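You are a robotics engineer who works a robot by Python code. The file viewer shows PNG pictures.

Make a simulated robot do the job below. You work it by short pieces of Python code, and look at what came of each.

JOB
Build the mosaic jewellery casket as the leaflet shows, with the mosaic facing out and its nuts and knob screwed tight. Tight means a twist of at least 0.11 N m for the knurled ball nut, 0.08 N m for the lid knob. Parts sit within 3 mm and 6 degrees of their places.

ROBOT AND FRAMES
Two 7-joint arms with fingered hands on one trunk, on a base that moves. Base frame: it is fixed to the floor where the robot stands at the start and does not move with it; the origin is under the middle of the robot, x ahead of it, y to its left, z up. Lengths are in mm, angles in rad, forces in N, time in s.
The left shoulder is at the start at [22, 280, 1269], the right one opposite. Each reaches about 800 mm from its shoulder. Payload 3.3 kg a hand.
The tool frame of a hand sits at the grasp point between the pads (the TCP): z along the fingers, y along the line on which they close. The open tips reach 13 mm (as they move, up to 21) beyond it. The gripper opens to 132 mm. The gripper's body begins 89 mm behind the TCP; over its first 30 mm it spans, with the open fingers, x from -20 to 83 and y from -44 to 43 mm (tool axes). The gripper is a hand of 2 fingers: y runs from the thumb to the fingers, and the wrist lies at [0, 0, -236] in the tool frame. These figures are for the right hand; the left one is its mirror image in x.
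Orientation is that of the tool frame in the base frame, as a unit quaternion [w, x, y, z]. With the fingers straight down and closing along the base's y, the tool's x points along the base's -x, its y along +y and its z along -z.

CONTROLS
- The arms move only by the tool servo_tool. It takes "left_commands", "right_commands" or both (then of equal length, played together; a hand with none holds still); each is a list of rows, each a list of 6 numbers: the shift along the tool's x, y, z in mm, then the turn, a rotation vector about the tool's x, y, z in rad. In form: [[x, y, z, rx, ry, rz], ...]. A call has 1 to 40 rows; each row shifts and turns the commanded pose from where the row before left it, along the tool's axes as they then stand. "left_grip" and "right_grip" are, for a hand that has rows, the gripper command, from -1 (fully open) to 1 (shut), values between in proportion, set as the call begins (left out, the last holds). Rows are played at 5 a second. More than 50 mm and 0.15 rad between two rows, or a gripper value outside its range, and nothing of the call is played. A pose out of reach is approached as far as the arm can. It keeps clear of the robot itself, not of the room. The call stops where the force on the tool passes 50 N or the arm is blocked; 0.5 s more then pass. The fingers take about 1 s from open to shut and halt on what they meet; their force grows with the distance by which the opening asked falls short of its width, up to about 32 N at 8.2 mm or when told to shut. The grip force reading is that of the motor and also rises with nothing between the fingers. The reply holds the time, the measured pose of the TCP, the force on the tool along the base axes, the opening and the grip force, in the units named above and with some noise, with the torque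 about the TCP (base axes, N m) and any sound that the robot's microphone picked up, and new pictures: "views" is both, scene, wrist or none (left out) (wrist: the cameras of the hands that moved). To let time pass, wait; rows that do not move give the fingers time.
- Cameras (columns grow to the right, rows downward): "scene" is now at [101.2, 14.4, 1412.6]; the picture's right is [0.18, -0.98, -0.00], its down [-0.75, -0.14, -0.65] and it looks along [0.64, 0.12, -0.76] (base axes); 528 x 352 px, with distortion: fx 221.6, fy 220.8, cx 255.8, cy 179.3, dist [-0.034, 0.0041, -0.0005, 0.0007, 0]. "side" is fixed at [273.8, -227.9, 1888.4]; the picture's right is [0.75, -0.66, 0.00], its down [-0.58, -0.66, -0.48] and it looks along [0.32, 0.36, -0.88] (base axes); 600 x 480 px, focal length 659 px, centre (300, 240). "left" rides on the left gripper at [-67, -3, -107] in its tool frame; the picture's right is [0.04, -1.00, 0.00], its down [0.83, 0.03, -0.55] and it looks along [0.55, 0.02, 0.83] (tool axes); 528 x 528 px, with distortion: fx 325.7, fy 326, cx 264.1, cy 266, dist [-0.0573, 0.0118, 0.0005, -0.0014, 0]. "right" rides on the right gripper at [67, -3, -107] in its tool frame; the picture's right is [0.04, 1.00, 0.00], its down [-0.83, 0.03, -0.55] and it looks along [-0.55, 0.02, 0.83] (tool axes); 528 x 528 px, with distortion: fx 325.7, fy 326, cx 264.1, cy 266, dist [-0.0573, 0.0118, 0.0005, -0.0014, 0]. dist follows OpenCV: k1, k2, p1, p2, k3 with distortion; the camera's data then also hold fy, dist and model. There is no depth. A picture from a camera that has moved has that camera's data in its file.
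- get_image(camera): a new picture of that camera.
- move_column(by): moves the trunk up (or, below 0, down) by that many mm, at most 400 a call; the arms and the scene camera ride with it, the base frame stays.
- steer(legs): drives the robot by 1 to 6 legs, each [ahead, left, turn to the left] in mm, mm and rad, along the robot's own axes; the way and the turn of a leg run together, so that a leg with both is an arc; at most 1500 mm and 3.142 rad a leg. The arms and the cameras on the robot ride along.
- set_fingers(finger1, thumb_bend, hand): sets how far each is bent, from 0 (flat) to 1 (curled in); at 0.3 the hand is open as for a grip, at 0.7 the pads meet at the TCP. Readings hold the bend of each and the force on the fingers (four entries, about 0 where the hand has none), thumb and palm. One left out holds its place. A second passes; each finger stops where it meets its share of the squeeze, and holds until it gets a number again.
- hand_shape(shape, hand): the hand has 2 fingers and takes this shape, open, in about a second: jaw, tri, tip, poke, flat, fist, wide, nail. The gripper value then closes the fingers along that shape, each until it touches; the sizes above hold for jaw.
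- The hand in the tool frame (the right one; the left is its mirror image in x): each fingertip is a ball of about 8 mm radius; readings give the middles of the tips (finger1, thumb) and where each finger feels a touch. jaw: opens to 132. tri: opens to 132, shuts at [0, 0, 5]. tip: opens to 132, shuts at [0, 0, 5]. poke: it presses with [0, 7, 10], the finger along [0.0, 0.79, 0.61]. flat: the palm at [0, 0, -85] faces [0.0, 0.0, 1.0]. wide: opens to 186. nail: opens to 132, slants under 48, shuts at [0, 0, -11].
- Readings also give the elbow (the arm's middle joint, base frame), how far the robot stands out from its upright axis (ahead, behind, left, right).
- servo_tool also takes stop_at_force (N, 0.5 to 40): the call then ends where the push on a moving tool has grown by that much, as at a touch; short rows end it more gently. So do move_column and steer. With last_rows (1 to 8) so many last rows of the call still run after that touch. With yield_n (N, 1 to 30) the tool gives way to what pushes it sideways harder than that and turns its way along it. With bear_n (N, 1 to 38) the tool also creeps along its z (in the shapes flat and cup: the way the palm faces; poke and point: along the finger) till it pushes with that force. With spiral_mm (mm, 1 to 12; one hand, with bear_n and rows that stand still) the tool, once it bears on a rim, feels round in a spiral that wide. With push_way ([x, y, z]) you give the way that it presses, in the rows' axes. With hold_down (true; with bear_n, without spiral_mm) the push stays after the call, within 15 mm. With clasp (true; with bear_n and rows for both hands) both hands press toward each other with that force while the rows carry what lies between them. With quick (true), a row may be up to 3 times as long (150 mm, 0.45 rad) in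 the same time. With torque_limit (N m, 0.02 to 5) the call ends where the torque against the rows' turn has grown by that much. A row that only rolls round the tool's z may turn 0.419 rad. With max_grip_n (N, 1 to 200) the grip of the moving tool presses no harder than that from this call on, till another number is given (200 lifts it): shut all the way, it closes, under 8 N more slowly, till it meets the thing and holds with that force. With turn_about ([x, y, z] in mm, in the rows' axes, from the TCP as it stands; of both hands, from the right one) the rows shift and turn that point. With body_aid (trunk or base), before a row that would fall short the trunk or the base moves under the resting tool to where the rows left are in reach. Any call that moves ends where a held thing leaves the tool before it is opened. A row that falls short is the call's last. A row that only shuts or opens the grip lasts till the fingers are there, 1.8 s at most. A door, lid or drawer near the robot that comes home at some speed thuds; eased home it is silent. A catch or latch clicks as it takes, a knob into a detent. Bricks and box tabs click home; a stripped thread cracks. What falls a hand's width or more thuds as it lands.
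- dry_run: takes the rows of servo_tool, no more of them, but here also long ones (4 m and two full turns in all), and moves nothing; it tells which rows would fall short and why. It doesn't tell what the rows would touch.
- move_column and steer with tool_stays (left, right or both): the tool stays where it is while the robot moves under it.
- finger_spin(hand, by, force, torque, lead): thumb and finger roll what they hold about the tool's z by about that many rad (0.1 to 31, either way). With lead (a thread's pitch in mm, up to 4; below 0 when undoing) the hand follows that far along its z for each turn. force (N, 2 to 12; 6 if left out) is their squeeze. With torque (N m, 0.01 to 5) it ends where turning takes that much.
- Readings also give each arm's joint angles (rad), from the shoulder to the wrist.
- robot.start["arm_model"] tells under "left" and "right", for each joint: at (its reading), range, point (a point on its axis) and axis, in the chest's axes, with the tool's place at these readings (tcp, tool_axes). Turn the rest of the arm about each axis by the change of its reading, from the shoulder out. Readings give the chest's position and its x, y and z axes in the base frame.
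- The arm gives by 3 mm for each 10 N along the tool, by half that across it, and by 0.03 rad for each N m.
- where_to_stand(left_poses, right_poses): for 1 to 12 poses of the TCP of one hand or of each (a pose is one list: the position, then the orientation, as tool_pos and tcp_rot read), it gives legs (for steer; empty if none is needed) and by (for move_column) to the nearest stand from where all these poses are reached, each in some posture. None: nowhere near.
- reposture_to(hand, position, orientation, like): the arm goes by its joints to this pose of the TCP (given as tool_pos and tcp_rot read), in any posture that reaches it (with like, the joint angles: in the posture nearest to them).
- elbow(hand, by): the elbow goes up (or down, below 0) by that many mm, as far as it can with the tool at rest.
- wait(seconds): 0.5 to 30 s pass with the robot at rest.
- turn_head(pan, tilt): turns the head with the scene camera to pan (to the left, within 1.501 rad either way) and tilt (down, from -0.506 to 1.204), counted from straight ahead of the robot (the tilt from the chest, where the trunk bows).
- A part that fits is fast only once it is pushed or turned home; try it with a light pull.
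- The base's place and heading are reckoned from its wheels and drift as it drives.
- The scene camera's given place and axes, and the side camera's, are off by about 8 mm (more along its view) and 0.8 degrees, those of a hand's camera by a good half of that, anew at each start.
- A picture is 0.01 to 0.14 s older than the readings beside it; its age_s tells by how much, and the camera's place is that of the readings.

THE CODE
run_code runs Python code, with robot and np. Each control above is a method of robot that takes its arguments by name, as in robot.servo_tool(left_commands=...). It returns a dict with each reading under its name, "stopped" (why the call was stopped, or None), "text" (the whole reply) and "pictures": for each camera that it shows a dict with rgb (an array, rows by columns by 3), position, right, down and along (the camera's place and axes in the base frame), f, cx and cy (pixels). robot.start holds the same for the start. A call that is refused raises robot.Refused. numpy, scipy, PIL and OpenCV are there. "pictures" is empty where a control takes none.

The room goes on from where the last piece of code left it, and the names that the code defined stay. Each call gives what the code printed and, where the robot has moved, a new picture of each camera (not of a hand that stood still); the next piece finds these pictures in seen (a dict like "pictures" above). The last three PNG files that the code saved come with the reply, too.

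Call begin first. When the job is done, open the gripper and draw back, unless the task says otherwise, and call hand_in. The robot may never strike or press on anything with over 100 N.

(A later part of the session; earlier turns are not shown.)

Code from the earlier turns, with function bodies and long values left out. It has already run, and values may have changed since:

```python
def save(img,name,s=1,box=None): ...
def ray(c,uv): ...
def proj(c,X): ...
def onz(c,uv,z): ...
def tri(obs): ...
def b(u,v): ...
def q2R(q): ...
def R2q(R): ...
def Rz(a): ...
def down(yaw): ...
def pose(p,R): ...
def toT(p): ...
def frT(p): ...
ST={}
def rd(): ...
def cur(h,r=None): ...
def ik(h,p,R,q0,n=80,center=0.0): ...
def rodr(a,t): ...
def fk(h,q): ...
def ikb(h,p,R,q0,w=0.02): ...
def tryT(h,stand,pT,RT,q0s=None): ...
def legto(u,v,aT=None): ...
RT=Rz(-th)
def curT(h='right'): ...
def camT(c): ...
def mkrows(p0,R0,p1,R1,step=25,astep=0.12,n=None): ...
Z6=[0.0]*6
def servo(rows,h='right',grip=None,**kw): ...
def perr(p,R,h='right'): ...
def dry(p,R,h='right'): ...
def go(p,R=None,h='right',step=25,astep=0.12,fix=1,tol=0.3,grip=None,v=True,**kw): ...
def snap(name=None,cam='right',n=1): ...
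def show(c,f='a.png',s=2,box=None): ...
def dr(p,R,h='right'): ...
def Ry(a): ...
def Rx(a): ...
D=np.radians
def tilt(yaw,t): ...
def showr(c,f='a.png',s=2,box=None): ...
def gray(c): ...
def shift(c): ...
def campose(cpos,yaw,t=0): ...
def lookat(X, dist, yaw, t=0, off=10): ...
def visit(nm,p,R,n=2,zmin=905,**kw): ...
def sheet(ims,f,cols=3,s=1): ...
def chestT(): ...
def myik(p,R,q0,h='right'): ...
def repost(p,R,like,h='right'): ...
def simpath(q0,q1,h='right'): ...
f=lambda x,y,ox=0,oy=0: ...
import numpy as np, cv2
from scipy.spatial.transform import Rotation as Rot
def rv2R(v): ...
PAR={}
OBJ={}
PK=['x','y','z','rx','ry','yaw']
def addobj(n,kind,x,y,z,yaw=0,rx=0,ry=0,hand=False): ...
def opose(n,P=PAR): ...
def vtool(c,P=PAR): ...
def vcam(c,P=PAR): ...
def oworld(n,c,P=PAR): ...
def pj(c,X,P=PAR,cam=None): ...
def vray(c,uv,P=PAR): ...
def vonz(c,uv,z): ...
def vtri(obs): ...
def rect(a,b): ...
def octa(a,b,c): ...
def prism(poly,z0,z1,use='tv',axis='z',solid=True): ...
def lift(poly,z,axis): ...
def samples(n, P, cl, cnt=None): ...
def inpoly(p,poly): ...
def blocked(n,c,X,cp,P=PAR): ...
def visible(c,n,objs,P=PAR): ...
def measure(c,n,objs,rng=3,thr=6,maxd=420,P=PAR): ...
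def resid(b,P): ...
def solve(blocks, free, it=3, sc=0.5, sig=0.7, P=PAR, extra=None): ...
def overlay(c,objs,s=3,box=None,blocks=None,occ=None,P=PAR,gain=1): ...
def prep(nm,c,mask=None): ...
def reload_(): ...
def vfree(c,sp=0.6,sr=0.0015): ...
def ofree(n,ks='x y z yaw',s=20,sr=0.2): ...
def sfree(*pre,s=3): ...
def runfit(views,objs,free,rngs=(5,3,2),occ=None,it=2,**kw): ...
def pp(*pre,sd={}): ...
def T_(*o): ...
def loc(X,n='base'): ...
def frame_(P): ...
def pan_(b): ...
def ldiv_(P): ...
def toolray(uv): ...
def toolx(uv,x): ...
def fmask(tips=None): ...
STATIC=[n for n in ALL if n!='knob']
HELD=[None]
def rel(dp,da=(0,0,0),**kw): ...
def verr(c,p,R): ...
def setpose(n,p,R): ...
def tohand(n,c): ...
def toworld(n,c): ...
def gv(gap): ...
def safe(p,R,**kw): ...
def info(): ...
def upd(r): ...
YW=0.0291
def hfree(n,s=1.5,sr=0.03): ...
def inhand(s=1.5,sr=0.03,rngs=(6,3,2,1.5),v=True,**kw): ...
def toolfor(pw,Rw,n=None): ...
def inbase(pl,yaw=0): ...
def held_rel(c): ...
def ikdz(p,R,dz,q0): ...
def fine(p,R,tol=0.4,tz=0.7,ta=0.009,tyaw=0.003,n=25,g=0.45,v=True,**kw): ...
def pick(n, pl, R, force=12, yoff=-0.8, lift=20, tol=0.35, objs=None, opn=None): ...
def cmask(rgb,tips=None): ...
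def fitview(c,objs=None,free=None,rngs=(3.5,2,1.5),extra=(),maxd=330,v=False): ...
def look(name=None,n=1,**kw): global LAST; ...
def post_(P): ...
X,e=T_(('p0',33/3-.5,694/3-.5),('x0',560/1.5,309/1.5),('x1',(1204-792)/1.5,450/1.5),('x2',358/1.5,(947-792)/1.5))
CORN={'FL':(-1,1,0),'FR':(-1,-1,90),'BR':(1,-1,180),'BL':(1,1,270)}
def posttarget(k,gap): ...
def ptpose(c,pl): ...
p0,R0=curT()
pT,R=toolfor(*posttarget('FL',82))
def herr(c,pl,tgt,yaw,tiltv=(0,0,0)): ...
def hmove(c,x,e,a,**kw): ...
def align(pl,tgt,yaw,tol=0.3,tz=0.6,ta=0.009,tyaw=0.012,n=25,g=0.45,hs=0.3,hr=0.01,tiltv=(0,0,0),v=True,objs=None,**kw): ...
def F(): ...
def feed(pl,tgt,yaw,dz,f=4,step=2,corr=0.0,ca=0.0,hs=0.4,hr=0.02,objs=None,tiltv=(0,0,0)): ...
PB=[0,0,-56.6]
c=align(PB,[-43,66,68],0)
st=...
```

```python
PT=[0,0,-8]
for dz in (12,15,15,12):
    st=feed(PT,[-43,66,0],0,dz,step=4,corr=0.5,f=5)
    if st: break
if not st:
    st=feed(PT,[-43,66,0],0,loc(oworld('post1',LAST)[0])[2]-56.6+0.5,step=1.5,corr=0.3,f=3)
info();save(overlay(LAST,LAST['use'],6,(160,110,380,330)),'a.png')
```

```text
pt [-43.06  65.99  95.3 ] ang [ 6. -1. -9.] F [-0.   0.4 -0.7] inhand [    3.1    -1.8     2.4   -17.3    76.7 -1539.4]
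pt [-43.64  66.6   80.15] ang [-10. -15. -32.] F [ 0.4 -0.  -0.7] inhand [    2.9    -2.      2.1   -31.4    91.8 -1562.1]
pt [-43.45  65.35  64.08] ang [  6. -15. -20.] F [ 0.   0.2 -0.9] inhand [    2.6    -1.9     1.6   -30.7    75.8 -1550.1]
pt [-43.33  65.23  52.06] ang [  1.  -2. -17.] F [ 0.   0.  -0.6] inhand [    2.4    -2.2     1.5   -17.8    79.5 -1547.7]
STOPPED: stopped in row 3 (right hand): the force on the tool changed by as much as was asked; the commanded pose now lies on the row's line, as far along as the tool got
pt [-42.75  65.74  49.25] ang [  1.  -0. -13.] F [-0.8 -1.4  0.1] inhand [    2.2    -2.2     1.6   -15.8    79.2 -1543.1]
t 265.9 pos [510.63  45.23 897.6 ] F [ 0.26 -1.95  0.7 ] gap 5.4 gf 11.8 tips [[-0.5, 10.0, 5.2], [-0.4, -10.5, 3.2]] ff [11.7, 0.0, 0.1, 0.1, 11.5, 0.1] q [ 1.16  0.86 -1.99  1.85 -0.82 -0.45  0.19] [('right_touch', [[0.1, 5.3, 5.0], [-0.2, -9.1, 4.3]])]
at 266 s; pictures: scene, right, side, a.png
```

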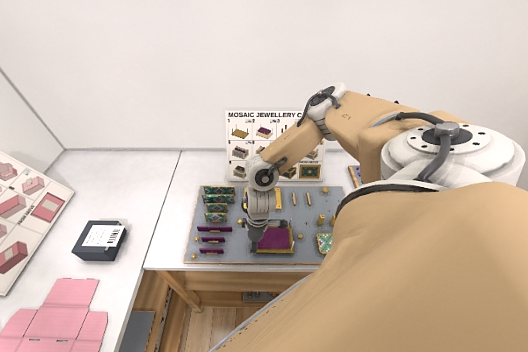

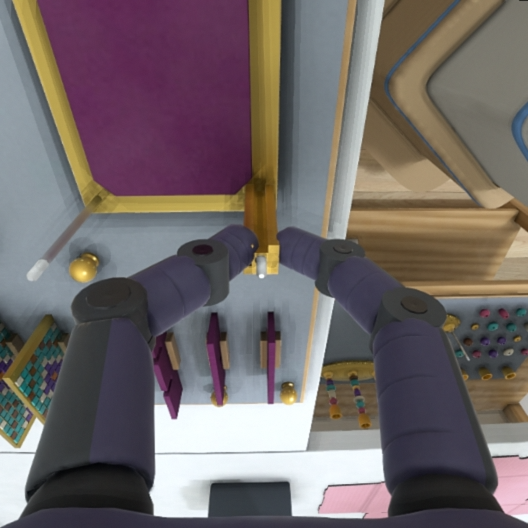

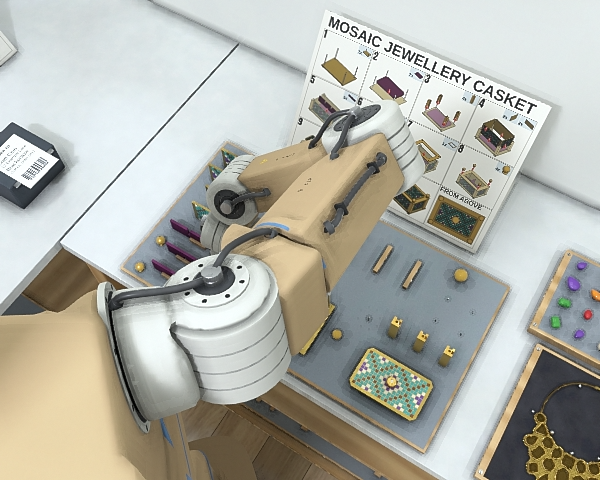

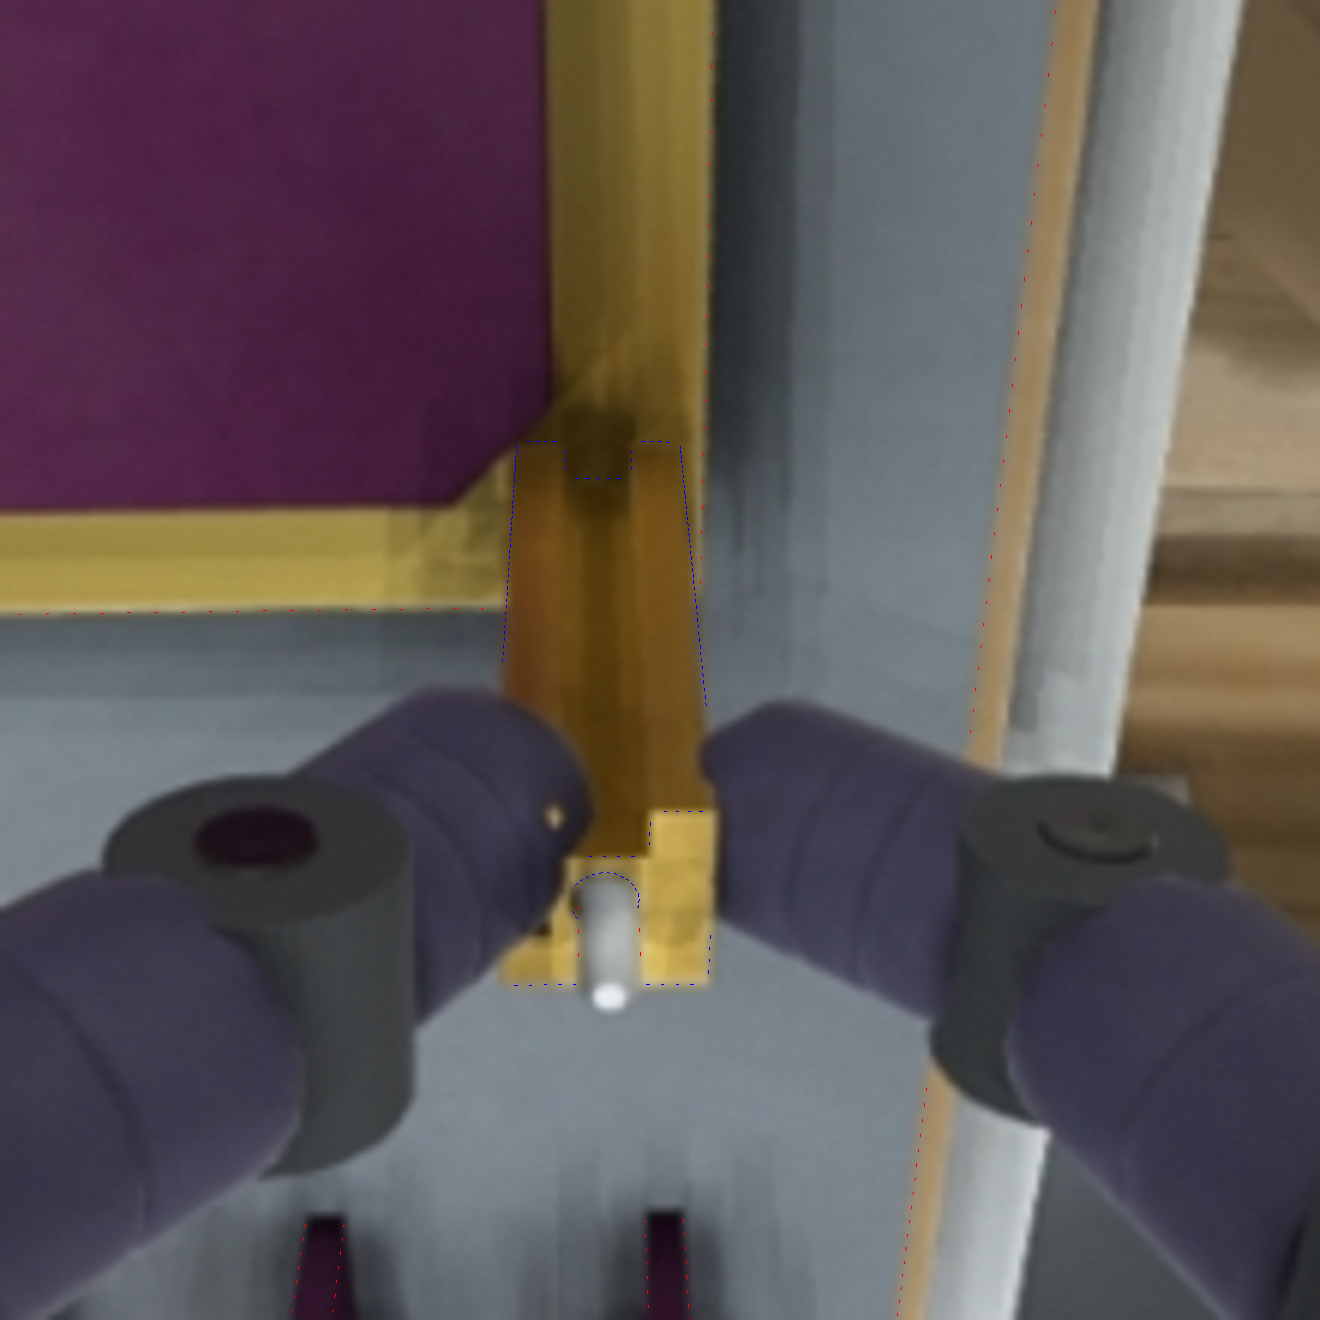

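```python
def seatpost(n,k):
    OBJ[n]['hand']=False;HELD[0]=None;setpose(n,*posttarget(k,0))
    if n not in STATIC: STATIC.append(n)
def postinfo(n,k):
    print(n,k,loc(opose(n)[0]),'yaw deg',np.degrees((PAR[n+'.yaw']-PAR['base.yaw']-D(CORN[k][2])+np.pi)%(2*np.pi)-np.pi).round(2))
servo([Z6]*4,grip=1,max_grip_n=3);info()
servo([Z6]*3,grip=gv(28));info()
seatpost('post1','FL')
rel([0,0,35],step=8);info()
c=look(free={**ofree('post1','x y z yaw',s=0.5),**ofree('base','x y yaw',s=1,sr=0.01)},v=True,n=2);postinfo('post1','FL');pp('base')
save(overlay(c,c['use'],6,(160,110,380,330)),'a.png')
```

```text
t 266.9 pos [510.59  45.45 897.7 ] F [-1.44 -1.35  0.6 ] gap 7.0 gf 3.2 tips [[0.6, 10.3, 5.2], [-0.8, -11.5, 3.6]] ff [4.1, 0.0, 0.1, 0.0, 3.3, 0.1] q [ 1.16  0.86 -1.99  1.85 -0.82 -0.45  0.19] [('right_touch', [[-0.3, 4.9, 5.0], [-1.1, -6.4, 3.6]])]
t 268.3 pos [511.    45.44 897.3 ] F [0.03 0.82 0.2 ] gap 28.5 gf 0.0 tips [[1.1, 21.6, 5.0], [-0.2, -23.3, 4.9]] ff [0.0, 0.0, 0.1, 0.1, 0.1, 0.0] q [ 1.16  0.86 -1.99  1.85 -0.82 -0.45  0.19] []
t 269.7 pos [511.41  44.69 932.6 ] F [-0.5  -0.27  0.3 ] gap 28.5 gf 0.0 tips [[1.1, 21.6, 5.0], [-0.2, -23.3, 4.9]] ff [0.0, 0.1, 0.1, 0.0, 0.0, 0.1] q [ 1.24  0.91 -1.96  1.97 -0.93 -0.44  0.28] []
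{'base': (154, 0.12), 'frm': (9, 0.03), 'sp1': (11, 0.14), 'sp2': (3, 0.07), 'lp1': (19, 0.22), 'lp2': (6, 0.03), 'ld': (71, 0.07), 'sd1': (98, 0.12), 'sd2': (99, 0.18), 'nut1': (29, 0.26), 'nut2': (23, 0.23), 'nut3': (29, 0.32), 'mat': (97, 0.06), 'post1': (210, 0.23)} corr [-0.42 -0.75 -0.27  0.76  0.13  0.04]
post1 FL [-42.66  65.77  57.29] yaw deg -0.52
base x=557.13 y=-17.50 z=842.49 rx=0.0000 ry=0.0000 yaw=0.0281
at 270 s; pictures: scene, right, side, a.png
```

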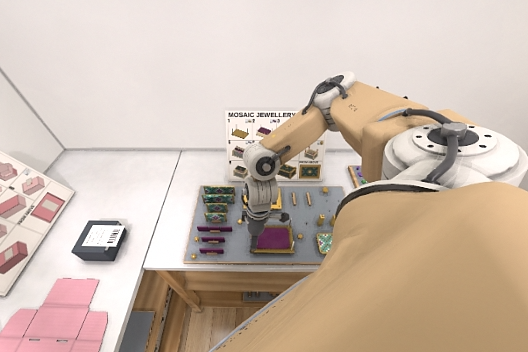

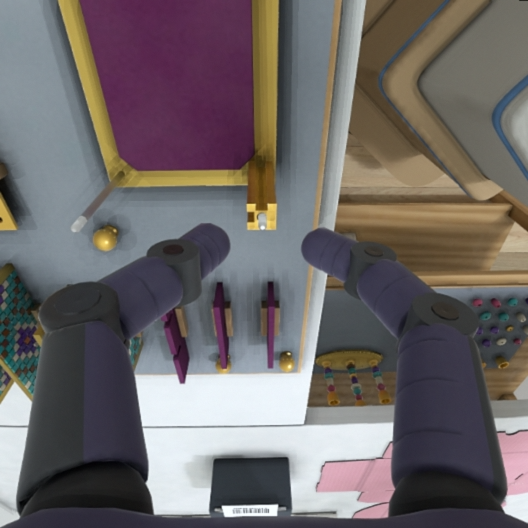

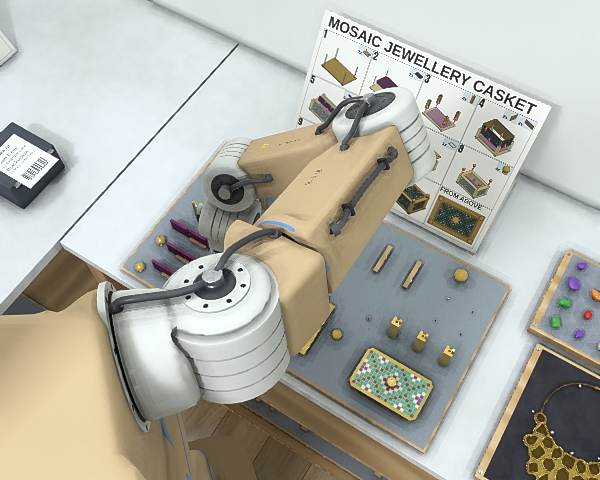

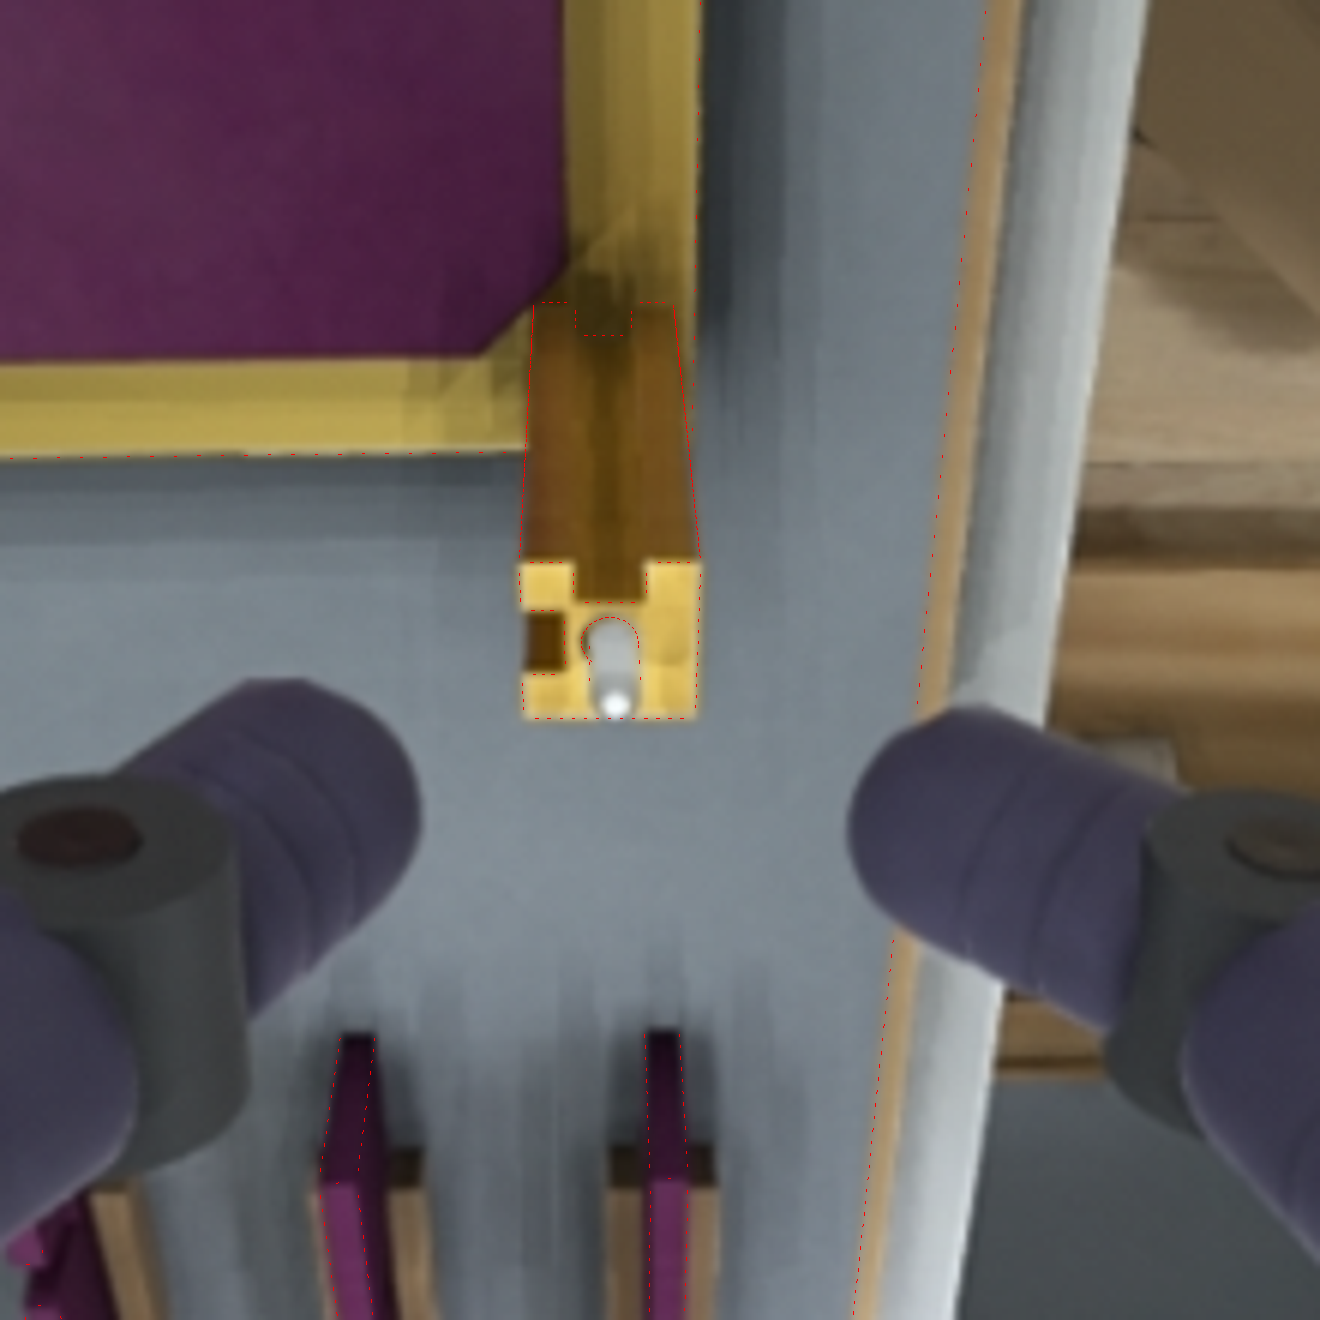

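```python
def travel(p,R,zs=985,step=25,**kw):
    p0,R0=curT();p=np.array(p,float)
    if p0[2]<zs-3: safe([p0[0],p0[1],zs],R0,step=min(step,20))
    safe([p[0],p[1],max(zs,p[2])],R,step=step,**kw)
    if p[2]<zs: safe(p,R,step=min(step,20))
def turn_to(yaw,p=None,zs=985,**kw):
    # unambiguous turn: go by the joint-7 direction
    pass
def pickpost(n,yw,force=6):
    R=down(D(yw)+YW);p=opose(n)[0]
    travel(p+[0,0,24],R,zs=960,grip=gv(30));c=look(v=True)
    c=pick(n,p-[0,0,9],R,force=force,lift=15)
    c=inhand(rngs=(4,3,3,2,1.5),s=1.5,sr=0.05,n=2)
    save(overlay(c,c['use'],6,(160,110,380,330)),'a.png')
pickpost('post2',90)
```

```text
{'base': (257, 0.27), 'frm': (142, 0.35), 'post2': (222, 0.15), 'post3': (112, 0.25), 'lid': (104, 0.23), 'nut4': (26, 0.2), 'mat': (74, 0.08), 'post1': (236, 0.39)} corr [-0.14  0.14 -0.83  3.33  0.07  0.36]
fine [0.76, 0.22, 0.03, 0.56, 0.59, 0.66, 0.46, 0.61, 0.58, 0.3, 0.17, 0.41, 0.66, 0.39, 0.37, 0.48, 0.23, 0.31] [-0.3  -0.07  0.32] [-1.3  3.4 -2.9]
post2 x=-0.06 y=-0.51 z=4.32 rx=0.0034 ry=0.0012 yaw=-1.5737
t 285.5 pos [ 627.86 -199.1   882.1 ] F [-0.28 -0.23  0.3 ] gap 10.9 gf 6.2 tips [[0.8, 13.0, 5.2], [0.3, -11.8, 3.4]] ff [5.5, 0.1, 0.0, 0.0, 5.7, 0.0] q [ 0.99  1.43 -2.07  1.62 -0.49 -0.13 -0.56] [('right_touch', [[0.2, 8.3, 5.3], [-0.1, -6.1, 4.0]])]
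t 286.3 pos [ 626.9  -197.05  897.4 ] F [-0.42  1.06  0.3 ] gap 10.9 gf 5.8 tips [[0.8, 13.0, 5.2], [0.3, -11.8, 3.4]] ff [5.5, 0.0, 0.0, 0.0, 5.8, 0.1] q [ 1.02  1.48 -2.05  1.68 -0.55 -0.14 -0.56] [('right_touch', [[-0.6, 8.1, 5.3], [-0.4, -5.5, 4.1]])]
{'base': (205, 0.27), 'frm': (177, 0.28), 'post3': (105, 0.2), 'lid': (87, 0.24), 'nut4': (17, 0.09), 'mat': (79, 0.09), 'post1': (181, 0.59), 'post2': (224, 0.12)} corr [-0.04 -0.92 -0.88  0.54 -0.09  0.77]
post2 x=-0.31(0.24) y=0.63(0.042) z=5.58(0.38) rx=-0.0275(0.0014) ry=0.0064(0.0029) yaw=-1.5708(0.0054)
{'base': (204, 0.25), 'frm': (177, 0.28), 'post3': (107, 0.2), 'lid': (89, 0.23), 'nut4': (18, 0.1), 'mat': (79, 0.09), 'post1': (180, 0.61), 'post2': (226, 0.1)} corr [-0.04 -0.92 -0.87  0.49 -0.13  0.77]
post2 x=-0.44(0.25) y=0.62(0.042) z=5.79(0.39) rx=-0.0273(0.0014) ry=0.0051(0.003) yaw=-1.5704(0.0053)
at 286 s; pictures: scene, right, side, a.png
```

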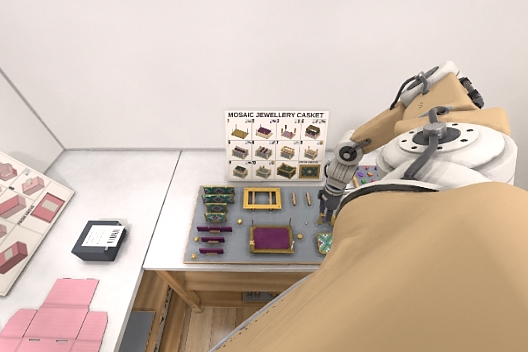

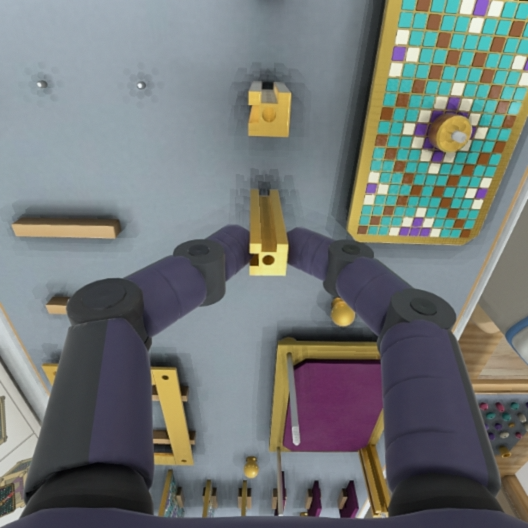

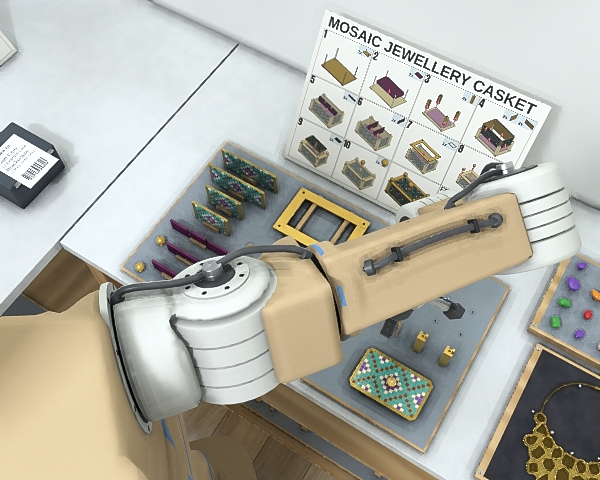

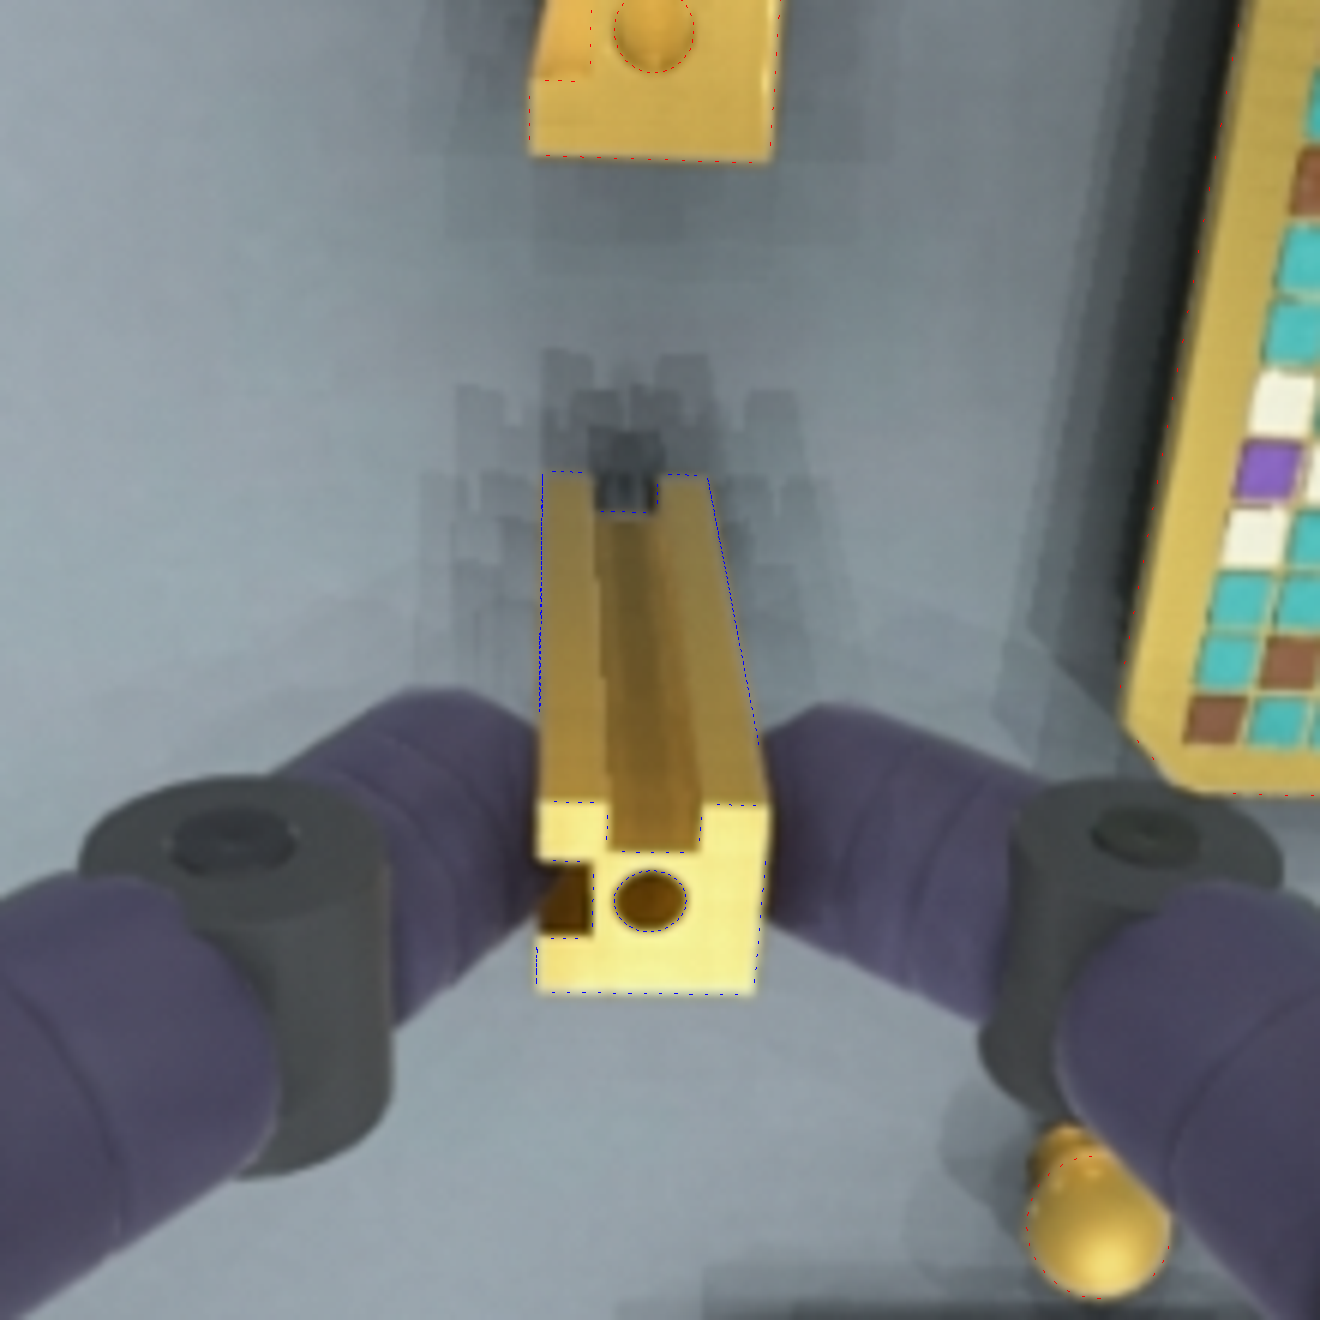

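```python
def placepost(n,k,via=None):
    sx,sy,yw=CORN[k];T=np.array([43*sx,66*sy,0.]);yw=D(yw)
    p0,R0=curT();safe([p0[0],p0[1],990],R0,step=15)
    pT,R=toolfor(*posttarget(k,84))
    if via is not None: safe((pT+curT()[0])/2,down(D(via)),step=18,astep=0.1)
    safe(pT,R,step=18,astep=0.1)
    c=inhand(rngs=(5,3,2,1.5),s=0.5,sr=0.03,n=2);print(ptpose(c,PB),ptpose(c,[0,0,0]))
    c=align(PB,T+[0,0,68.5],yw)
    if not c['ok']: return 'not aligned'
    for dz in(4.5,6):
        if feed(PB,T,yw,dz): return 'stop early'
    for dz in (12,15,15,11):
        if feed(PT,T,yw,dz,step=4,corr=0.5,f=5): return 'stop mid'
    e,a,x=herr(LAST,PT,T,yw)
    if abs(a[2])>0.012: hmove(LAST,x,np.zeros(3),np.array([0,0,a[2]]));inhand(rngs=(3,2,1.5),s=0.3,sr=0.01,v=False)
    feed(PT,T,yw,loc(oworld(n,LAST)[0])[2]-56.6,step=1.5,corr=0.3,f=3);info()
    servo([Z6]*3,grip=gv(28));seatpost(n,k);rel([0,0,38],step=8)
    c=look(free={**ofree(n,'x y yaw',s=0.3),**ofree('base','x y yaw',s=0.3,sr=0.003)},v=True,n=2);postinfo(n,k);pp('base')
    return 'done'
print(placepost('post2','BL'))
save(overlay(LAST,LAST['use'],6,(160,110,380,330)),'a.png')
```

```text
{'base': (222, 0.19), 'frm': (108, 0.15), 'sp1': (88, 0.15), 'sp2': (50, 0.12), 'lp1': (48, 0.15), 'lp2': (55, 0.17), 'ld': (101, 0.15), 'sd1': (88, 0.21), 'sd2': (66, 0.13), 'nut3': (29, 0.14), 'nut4': (20, 0.14), 'mat': (37, 0.12), 'post1': (79, 0.48), 'post2': (188, 0.11)} corr [ 0.06  0.72 -0.64  0.05  0.35 -1.59]
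post2 x=-0.21(0.19) y=-0.14(0.045) z=5.32(0.31) rx=-0.0046(0.0018) ry=0.0069(0.0026) yaw=-1.5743(0.0087)
[41.71 66.44 82.3 ] [ 41.8   65.26 138.89]
align [1.33, 0.22, 1.03, 0.94, 0.47, 0.27] [-0.16  0.22 -0.31] [-7.  -3.  -1.3]
post2 x=0.07 y=-0.15 z=4.80 rx=-0.0039 ry=0.0059 yaw=-1.5759
pt [42.82 65.98 63.48] ang [ 7. -4.  1.] F [-0.2  0.  -0.9] inhand [    0.     -0.1     4.7    -4.3    -1.4 -1575.8]
pt [43.07 66.52 58.09] ang [  2. -12.   3.] F [-0.2 -0.2 -0.7] inhand [    0.     -0.      4.7    -8.8    -9.  -1574. ]
pt [43.41 66.04 95.77] ang [ 8. -2.  1.] F [-0.3 -0.2 -0.6] inhand [    0.1    -0.1     4.9    -2.6    -0.1 -1576.5]
pt [43.67 64.86 80.62] ang [25.  3. 93.] F [-0.6  1.8 -0.2] inhand [    1.     -0.9     5.4    11.6     3.1 -1484.7]
pt [43.44 65.38 64.98] ang [21. -6. 87.] F [-1.   1.8 -0.1] inhand [    0.6    -1.4     5.4     7.5    -5.7 -1490.6]
pt [42.92 65.57 53.88] ang [ 6. -9. 84.] F [ 0.3  1.7 -0. ] inhand [    0.4    -1.4     5.6    -5.5    -7.2 -1493.2]
pt [42.72 65.69 49.46] ang [15. -8. -4.] F [-0.1  0.9 -0.1] inhand [    0.1    -1.5     6.      4.5     1.  -1496.7]
t 306.3 pos [597.98  50.78 894.5 ] F [-1.01  0.82  0.2 ] gap 9.1 gf 6.3 tips [[-0.1, 11.2, 3.3], [0.0, -9.7, 4.1]] ff [4.8, 0.0, 0.0, 0.1, 9.5, 0.1] q [ 1.07  0.85 -1.73  1.49 -0.99 -0.29  1.52] [('right_touch', [[0.2, 7.0, 3.9], [-0.8, -7.6, 1.2]])]
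{'base': (152, 0.09), 'frm': (320, 0.17), 'sp1': (57, 0.15), 'sp2': (28, 0.12), 'lp1': (60, 0.3), 'lp2': (73, 0.1), 'ld': (67, 0.15), 'sd1': (51, 0.18), 'nut3': (29, 0.14), 'mat': (96, 0.86), 'post1': (30, 0.55), 'post2': (205, 0.2)} corr [ 0.4  -0.18  0.64  0.43 -0.05  0.29]
post2 BL [42.62 65.93 56.6 ] yaw deg -2.05
base x=557.29 y=-17.74 z=842.49 rx=0.0000 ry=0.0000 yaw=0.0286
done
at 309 s; pictures: scene, right, side, a.png
```

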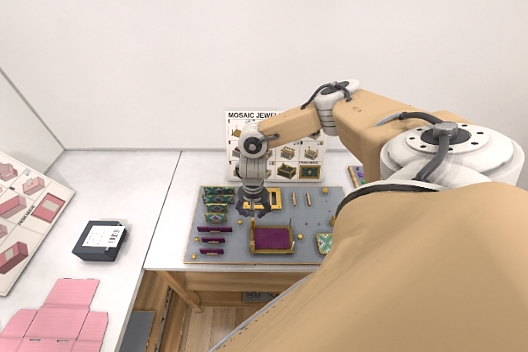

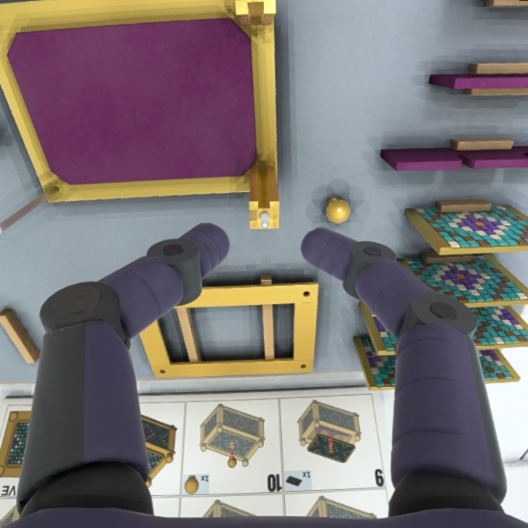

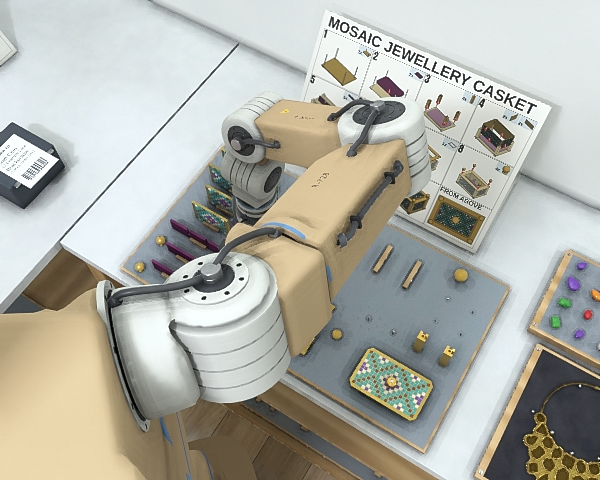

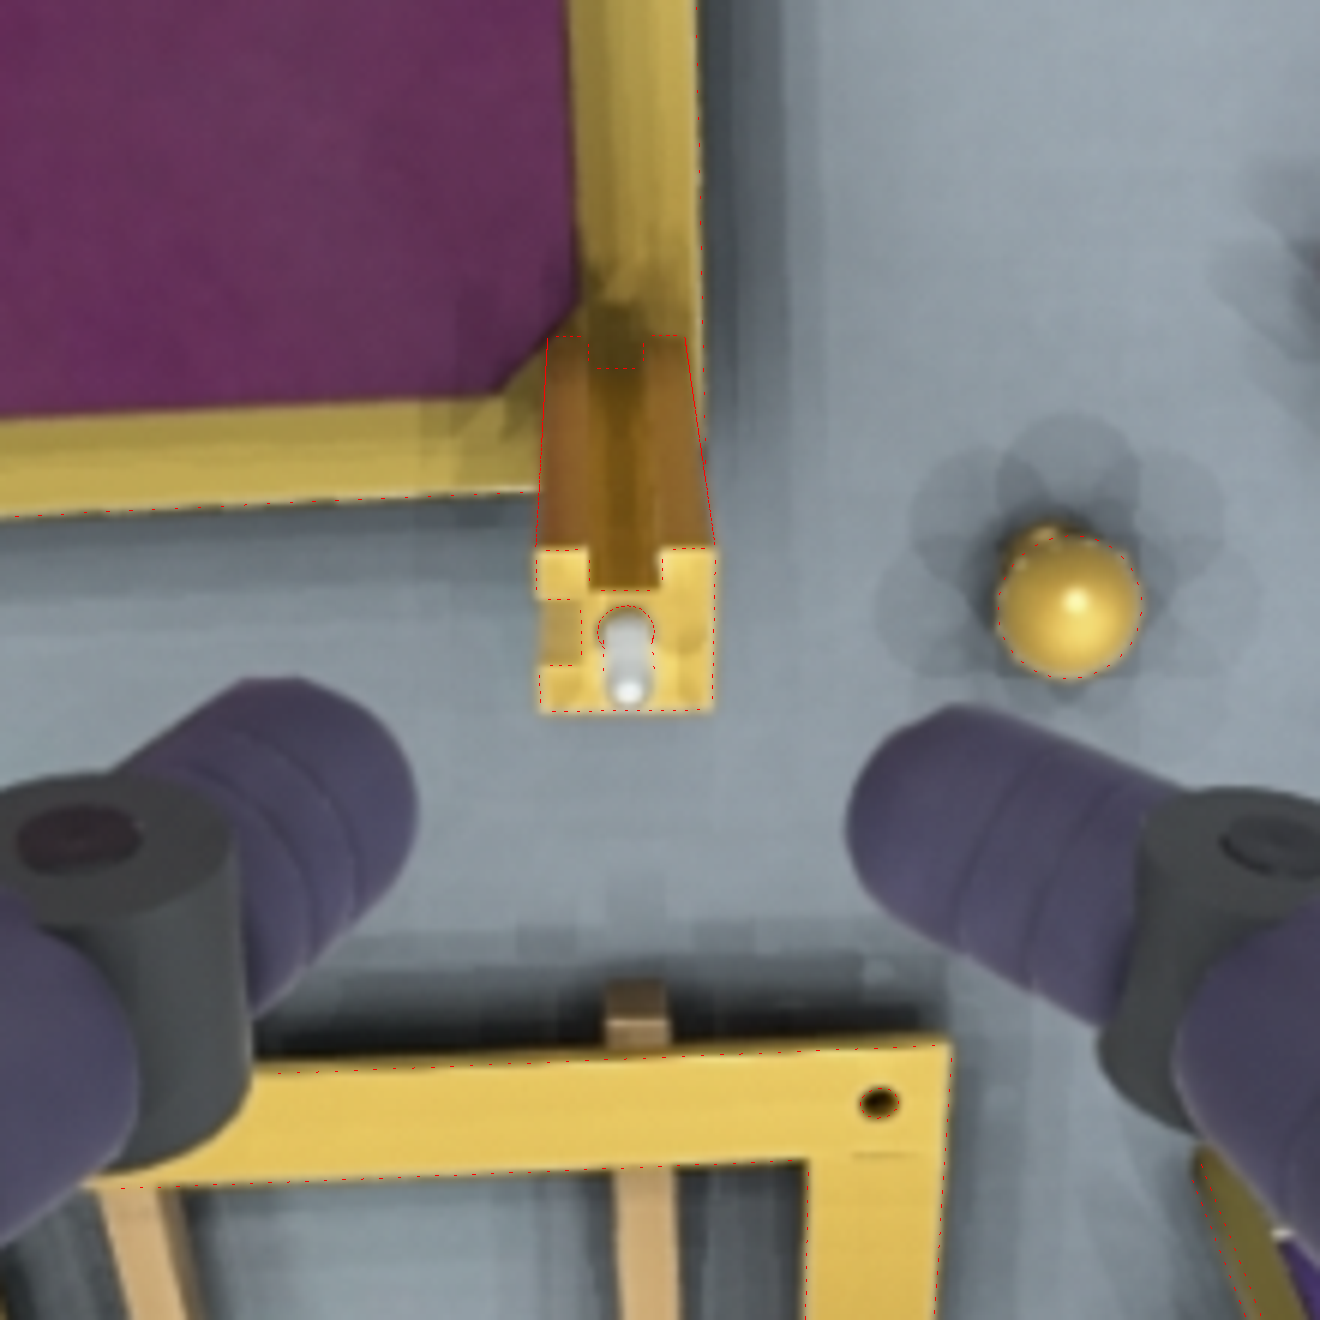

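```python
PAR['post1.z']=PAR['base.z']+56.6
pickpost('post3',90)
```

```text
{'base': (185, 0.21), 'frm': (99, 0.26), 'post3': (223, 0.15), 'post4': (112, 0.24), 'lid': (101, 0.21), 'nut4': (28, 0.19), 'mat': (100, 0.17), 'post2': (123, 0.47)} corr [-0.68 -0.14 -0.67 -0.51  0.21  0.52]
fine [0.29] [-0.27 -0.09 -0.19] [ 4.4  2.  -1.4]
post3 x=-0.10 y=-0.53 z=3.81 rx=0.0019 ry=-0.0045 yaw=-1.5722
t 317.6 pos [ 627.02 -246.25  882.3 ] F [0.18 0.26 0.8 ] gap 8.5 gf 6.6 tips [[-0.7, 13.2, 5.3], [0.3, -13.5, 4.6]] ff [6.7, 0.0, 0.0, 0.0, 6.9, 0.1] q [ 0.86  1.5  -2.03  1.58 -0.4  -0.06 -0.65] [('right_touch', [[-0.2, 7.1, 5.1], [-0.3, -6.7, 4.6]])]
t 318.6 pos [ 628.39 -246.55  897.9 ] F [ 0.25  0.14 -0.4 ] gap 8.5 gf 5.9 tips [[-0.7, 13.2, 5.3], [0.3, -13.5, 4.6]] ff [6.8, 0.0, 0.0, 0.0, 6.8, 0.0] q [ 0.89  1.55 -2.    1.64 -0.46 -0.07 -0.67] [('right_touch', [[0.4, 6.5, 5.4], [-0.7, -6.8, 5.2]])]
{'base': (164, 0.25), 'frm': (101, 0.31), 'post4': (110, 0.22), 'lid': (95, 0.21), 'nut4': (28, 0.22), 'mat': (100, 0.08), 'post2': (110, 0.38), 'post3': (198, 0.11)} corr [ 0.69  0.25 -0.59 -0.06 -0.16 -0.54]
post3 x=-0.32(0.24) y=0.38(0.046) z=5.27(0.39) rx=-0.0273(0.0019) ry=0.0001(0.0031) yaw=-1.5678(0.008)
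{'base': (164, 0.25), 'frm': (101, 0.32), 'post4': (110, 0.21), 'lid': (94, 0.22), 'nut4': (29, 0.22), 'mat': (100, 0.08), 'post2': (111, 0.37), 'post3': (198, 0.1)} corr [ 0.69  0.25 -0.59 -0.07 -0.13 -0.55]
post3 x=-0.54(0.25) y=0.36(0.046) z=5.63(0.41) rx=-0.0272(0.0019) ry=-0.0014(0.0031) yaw=-1.5683(0.008)
at 319 s; pictures: scene, right, side, a.png
```

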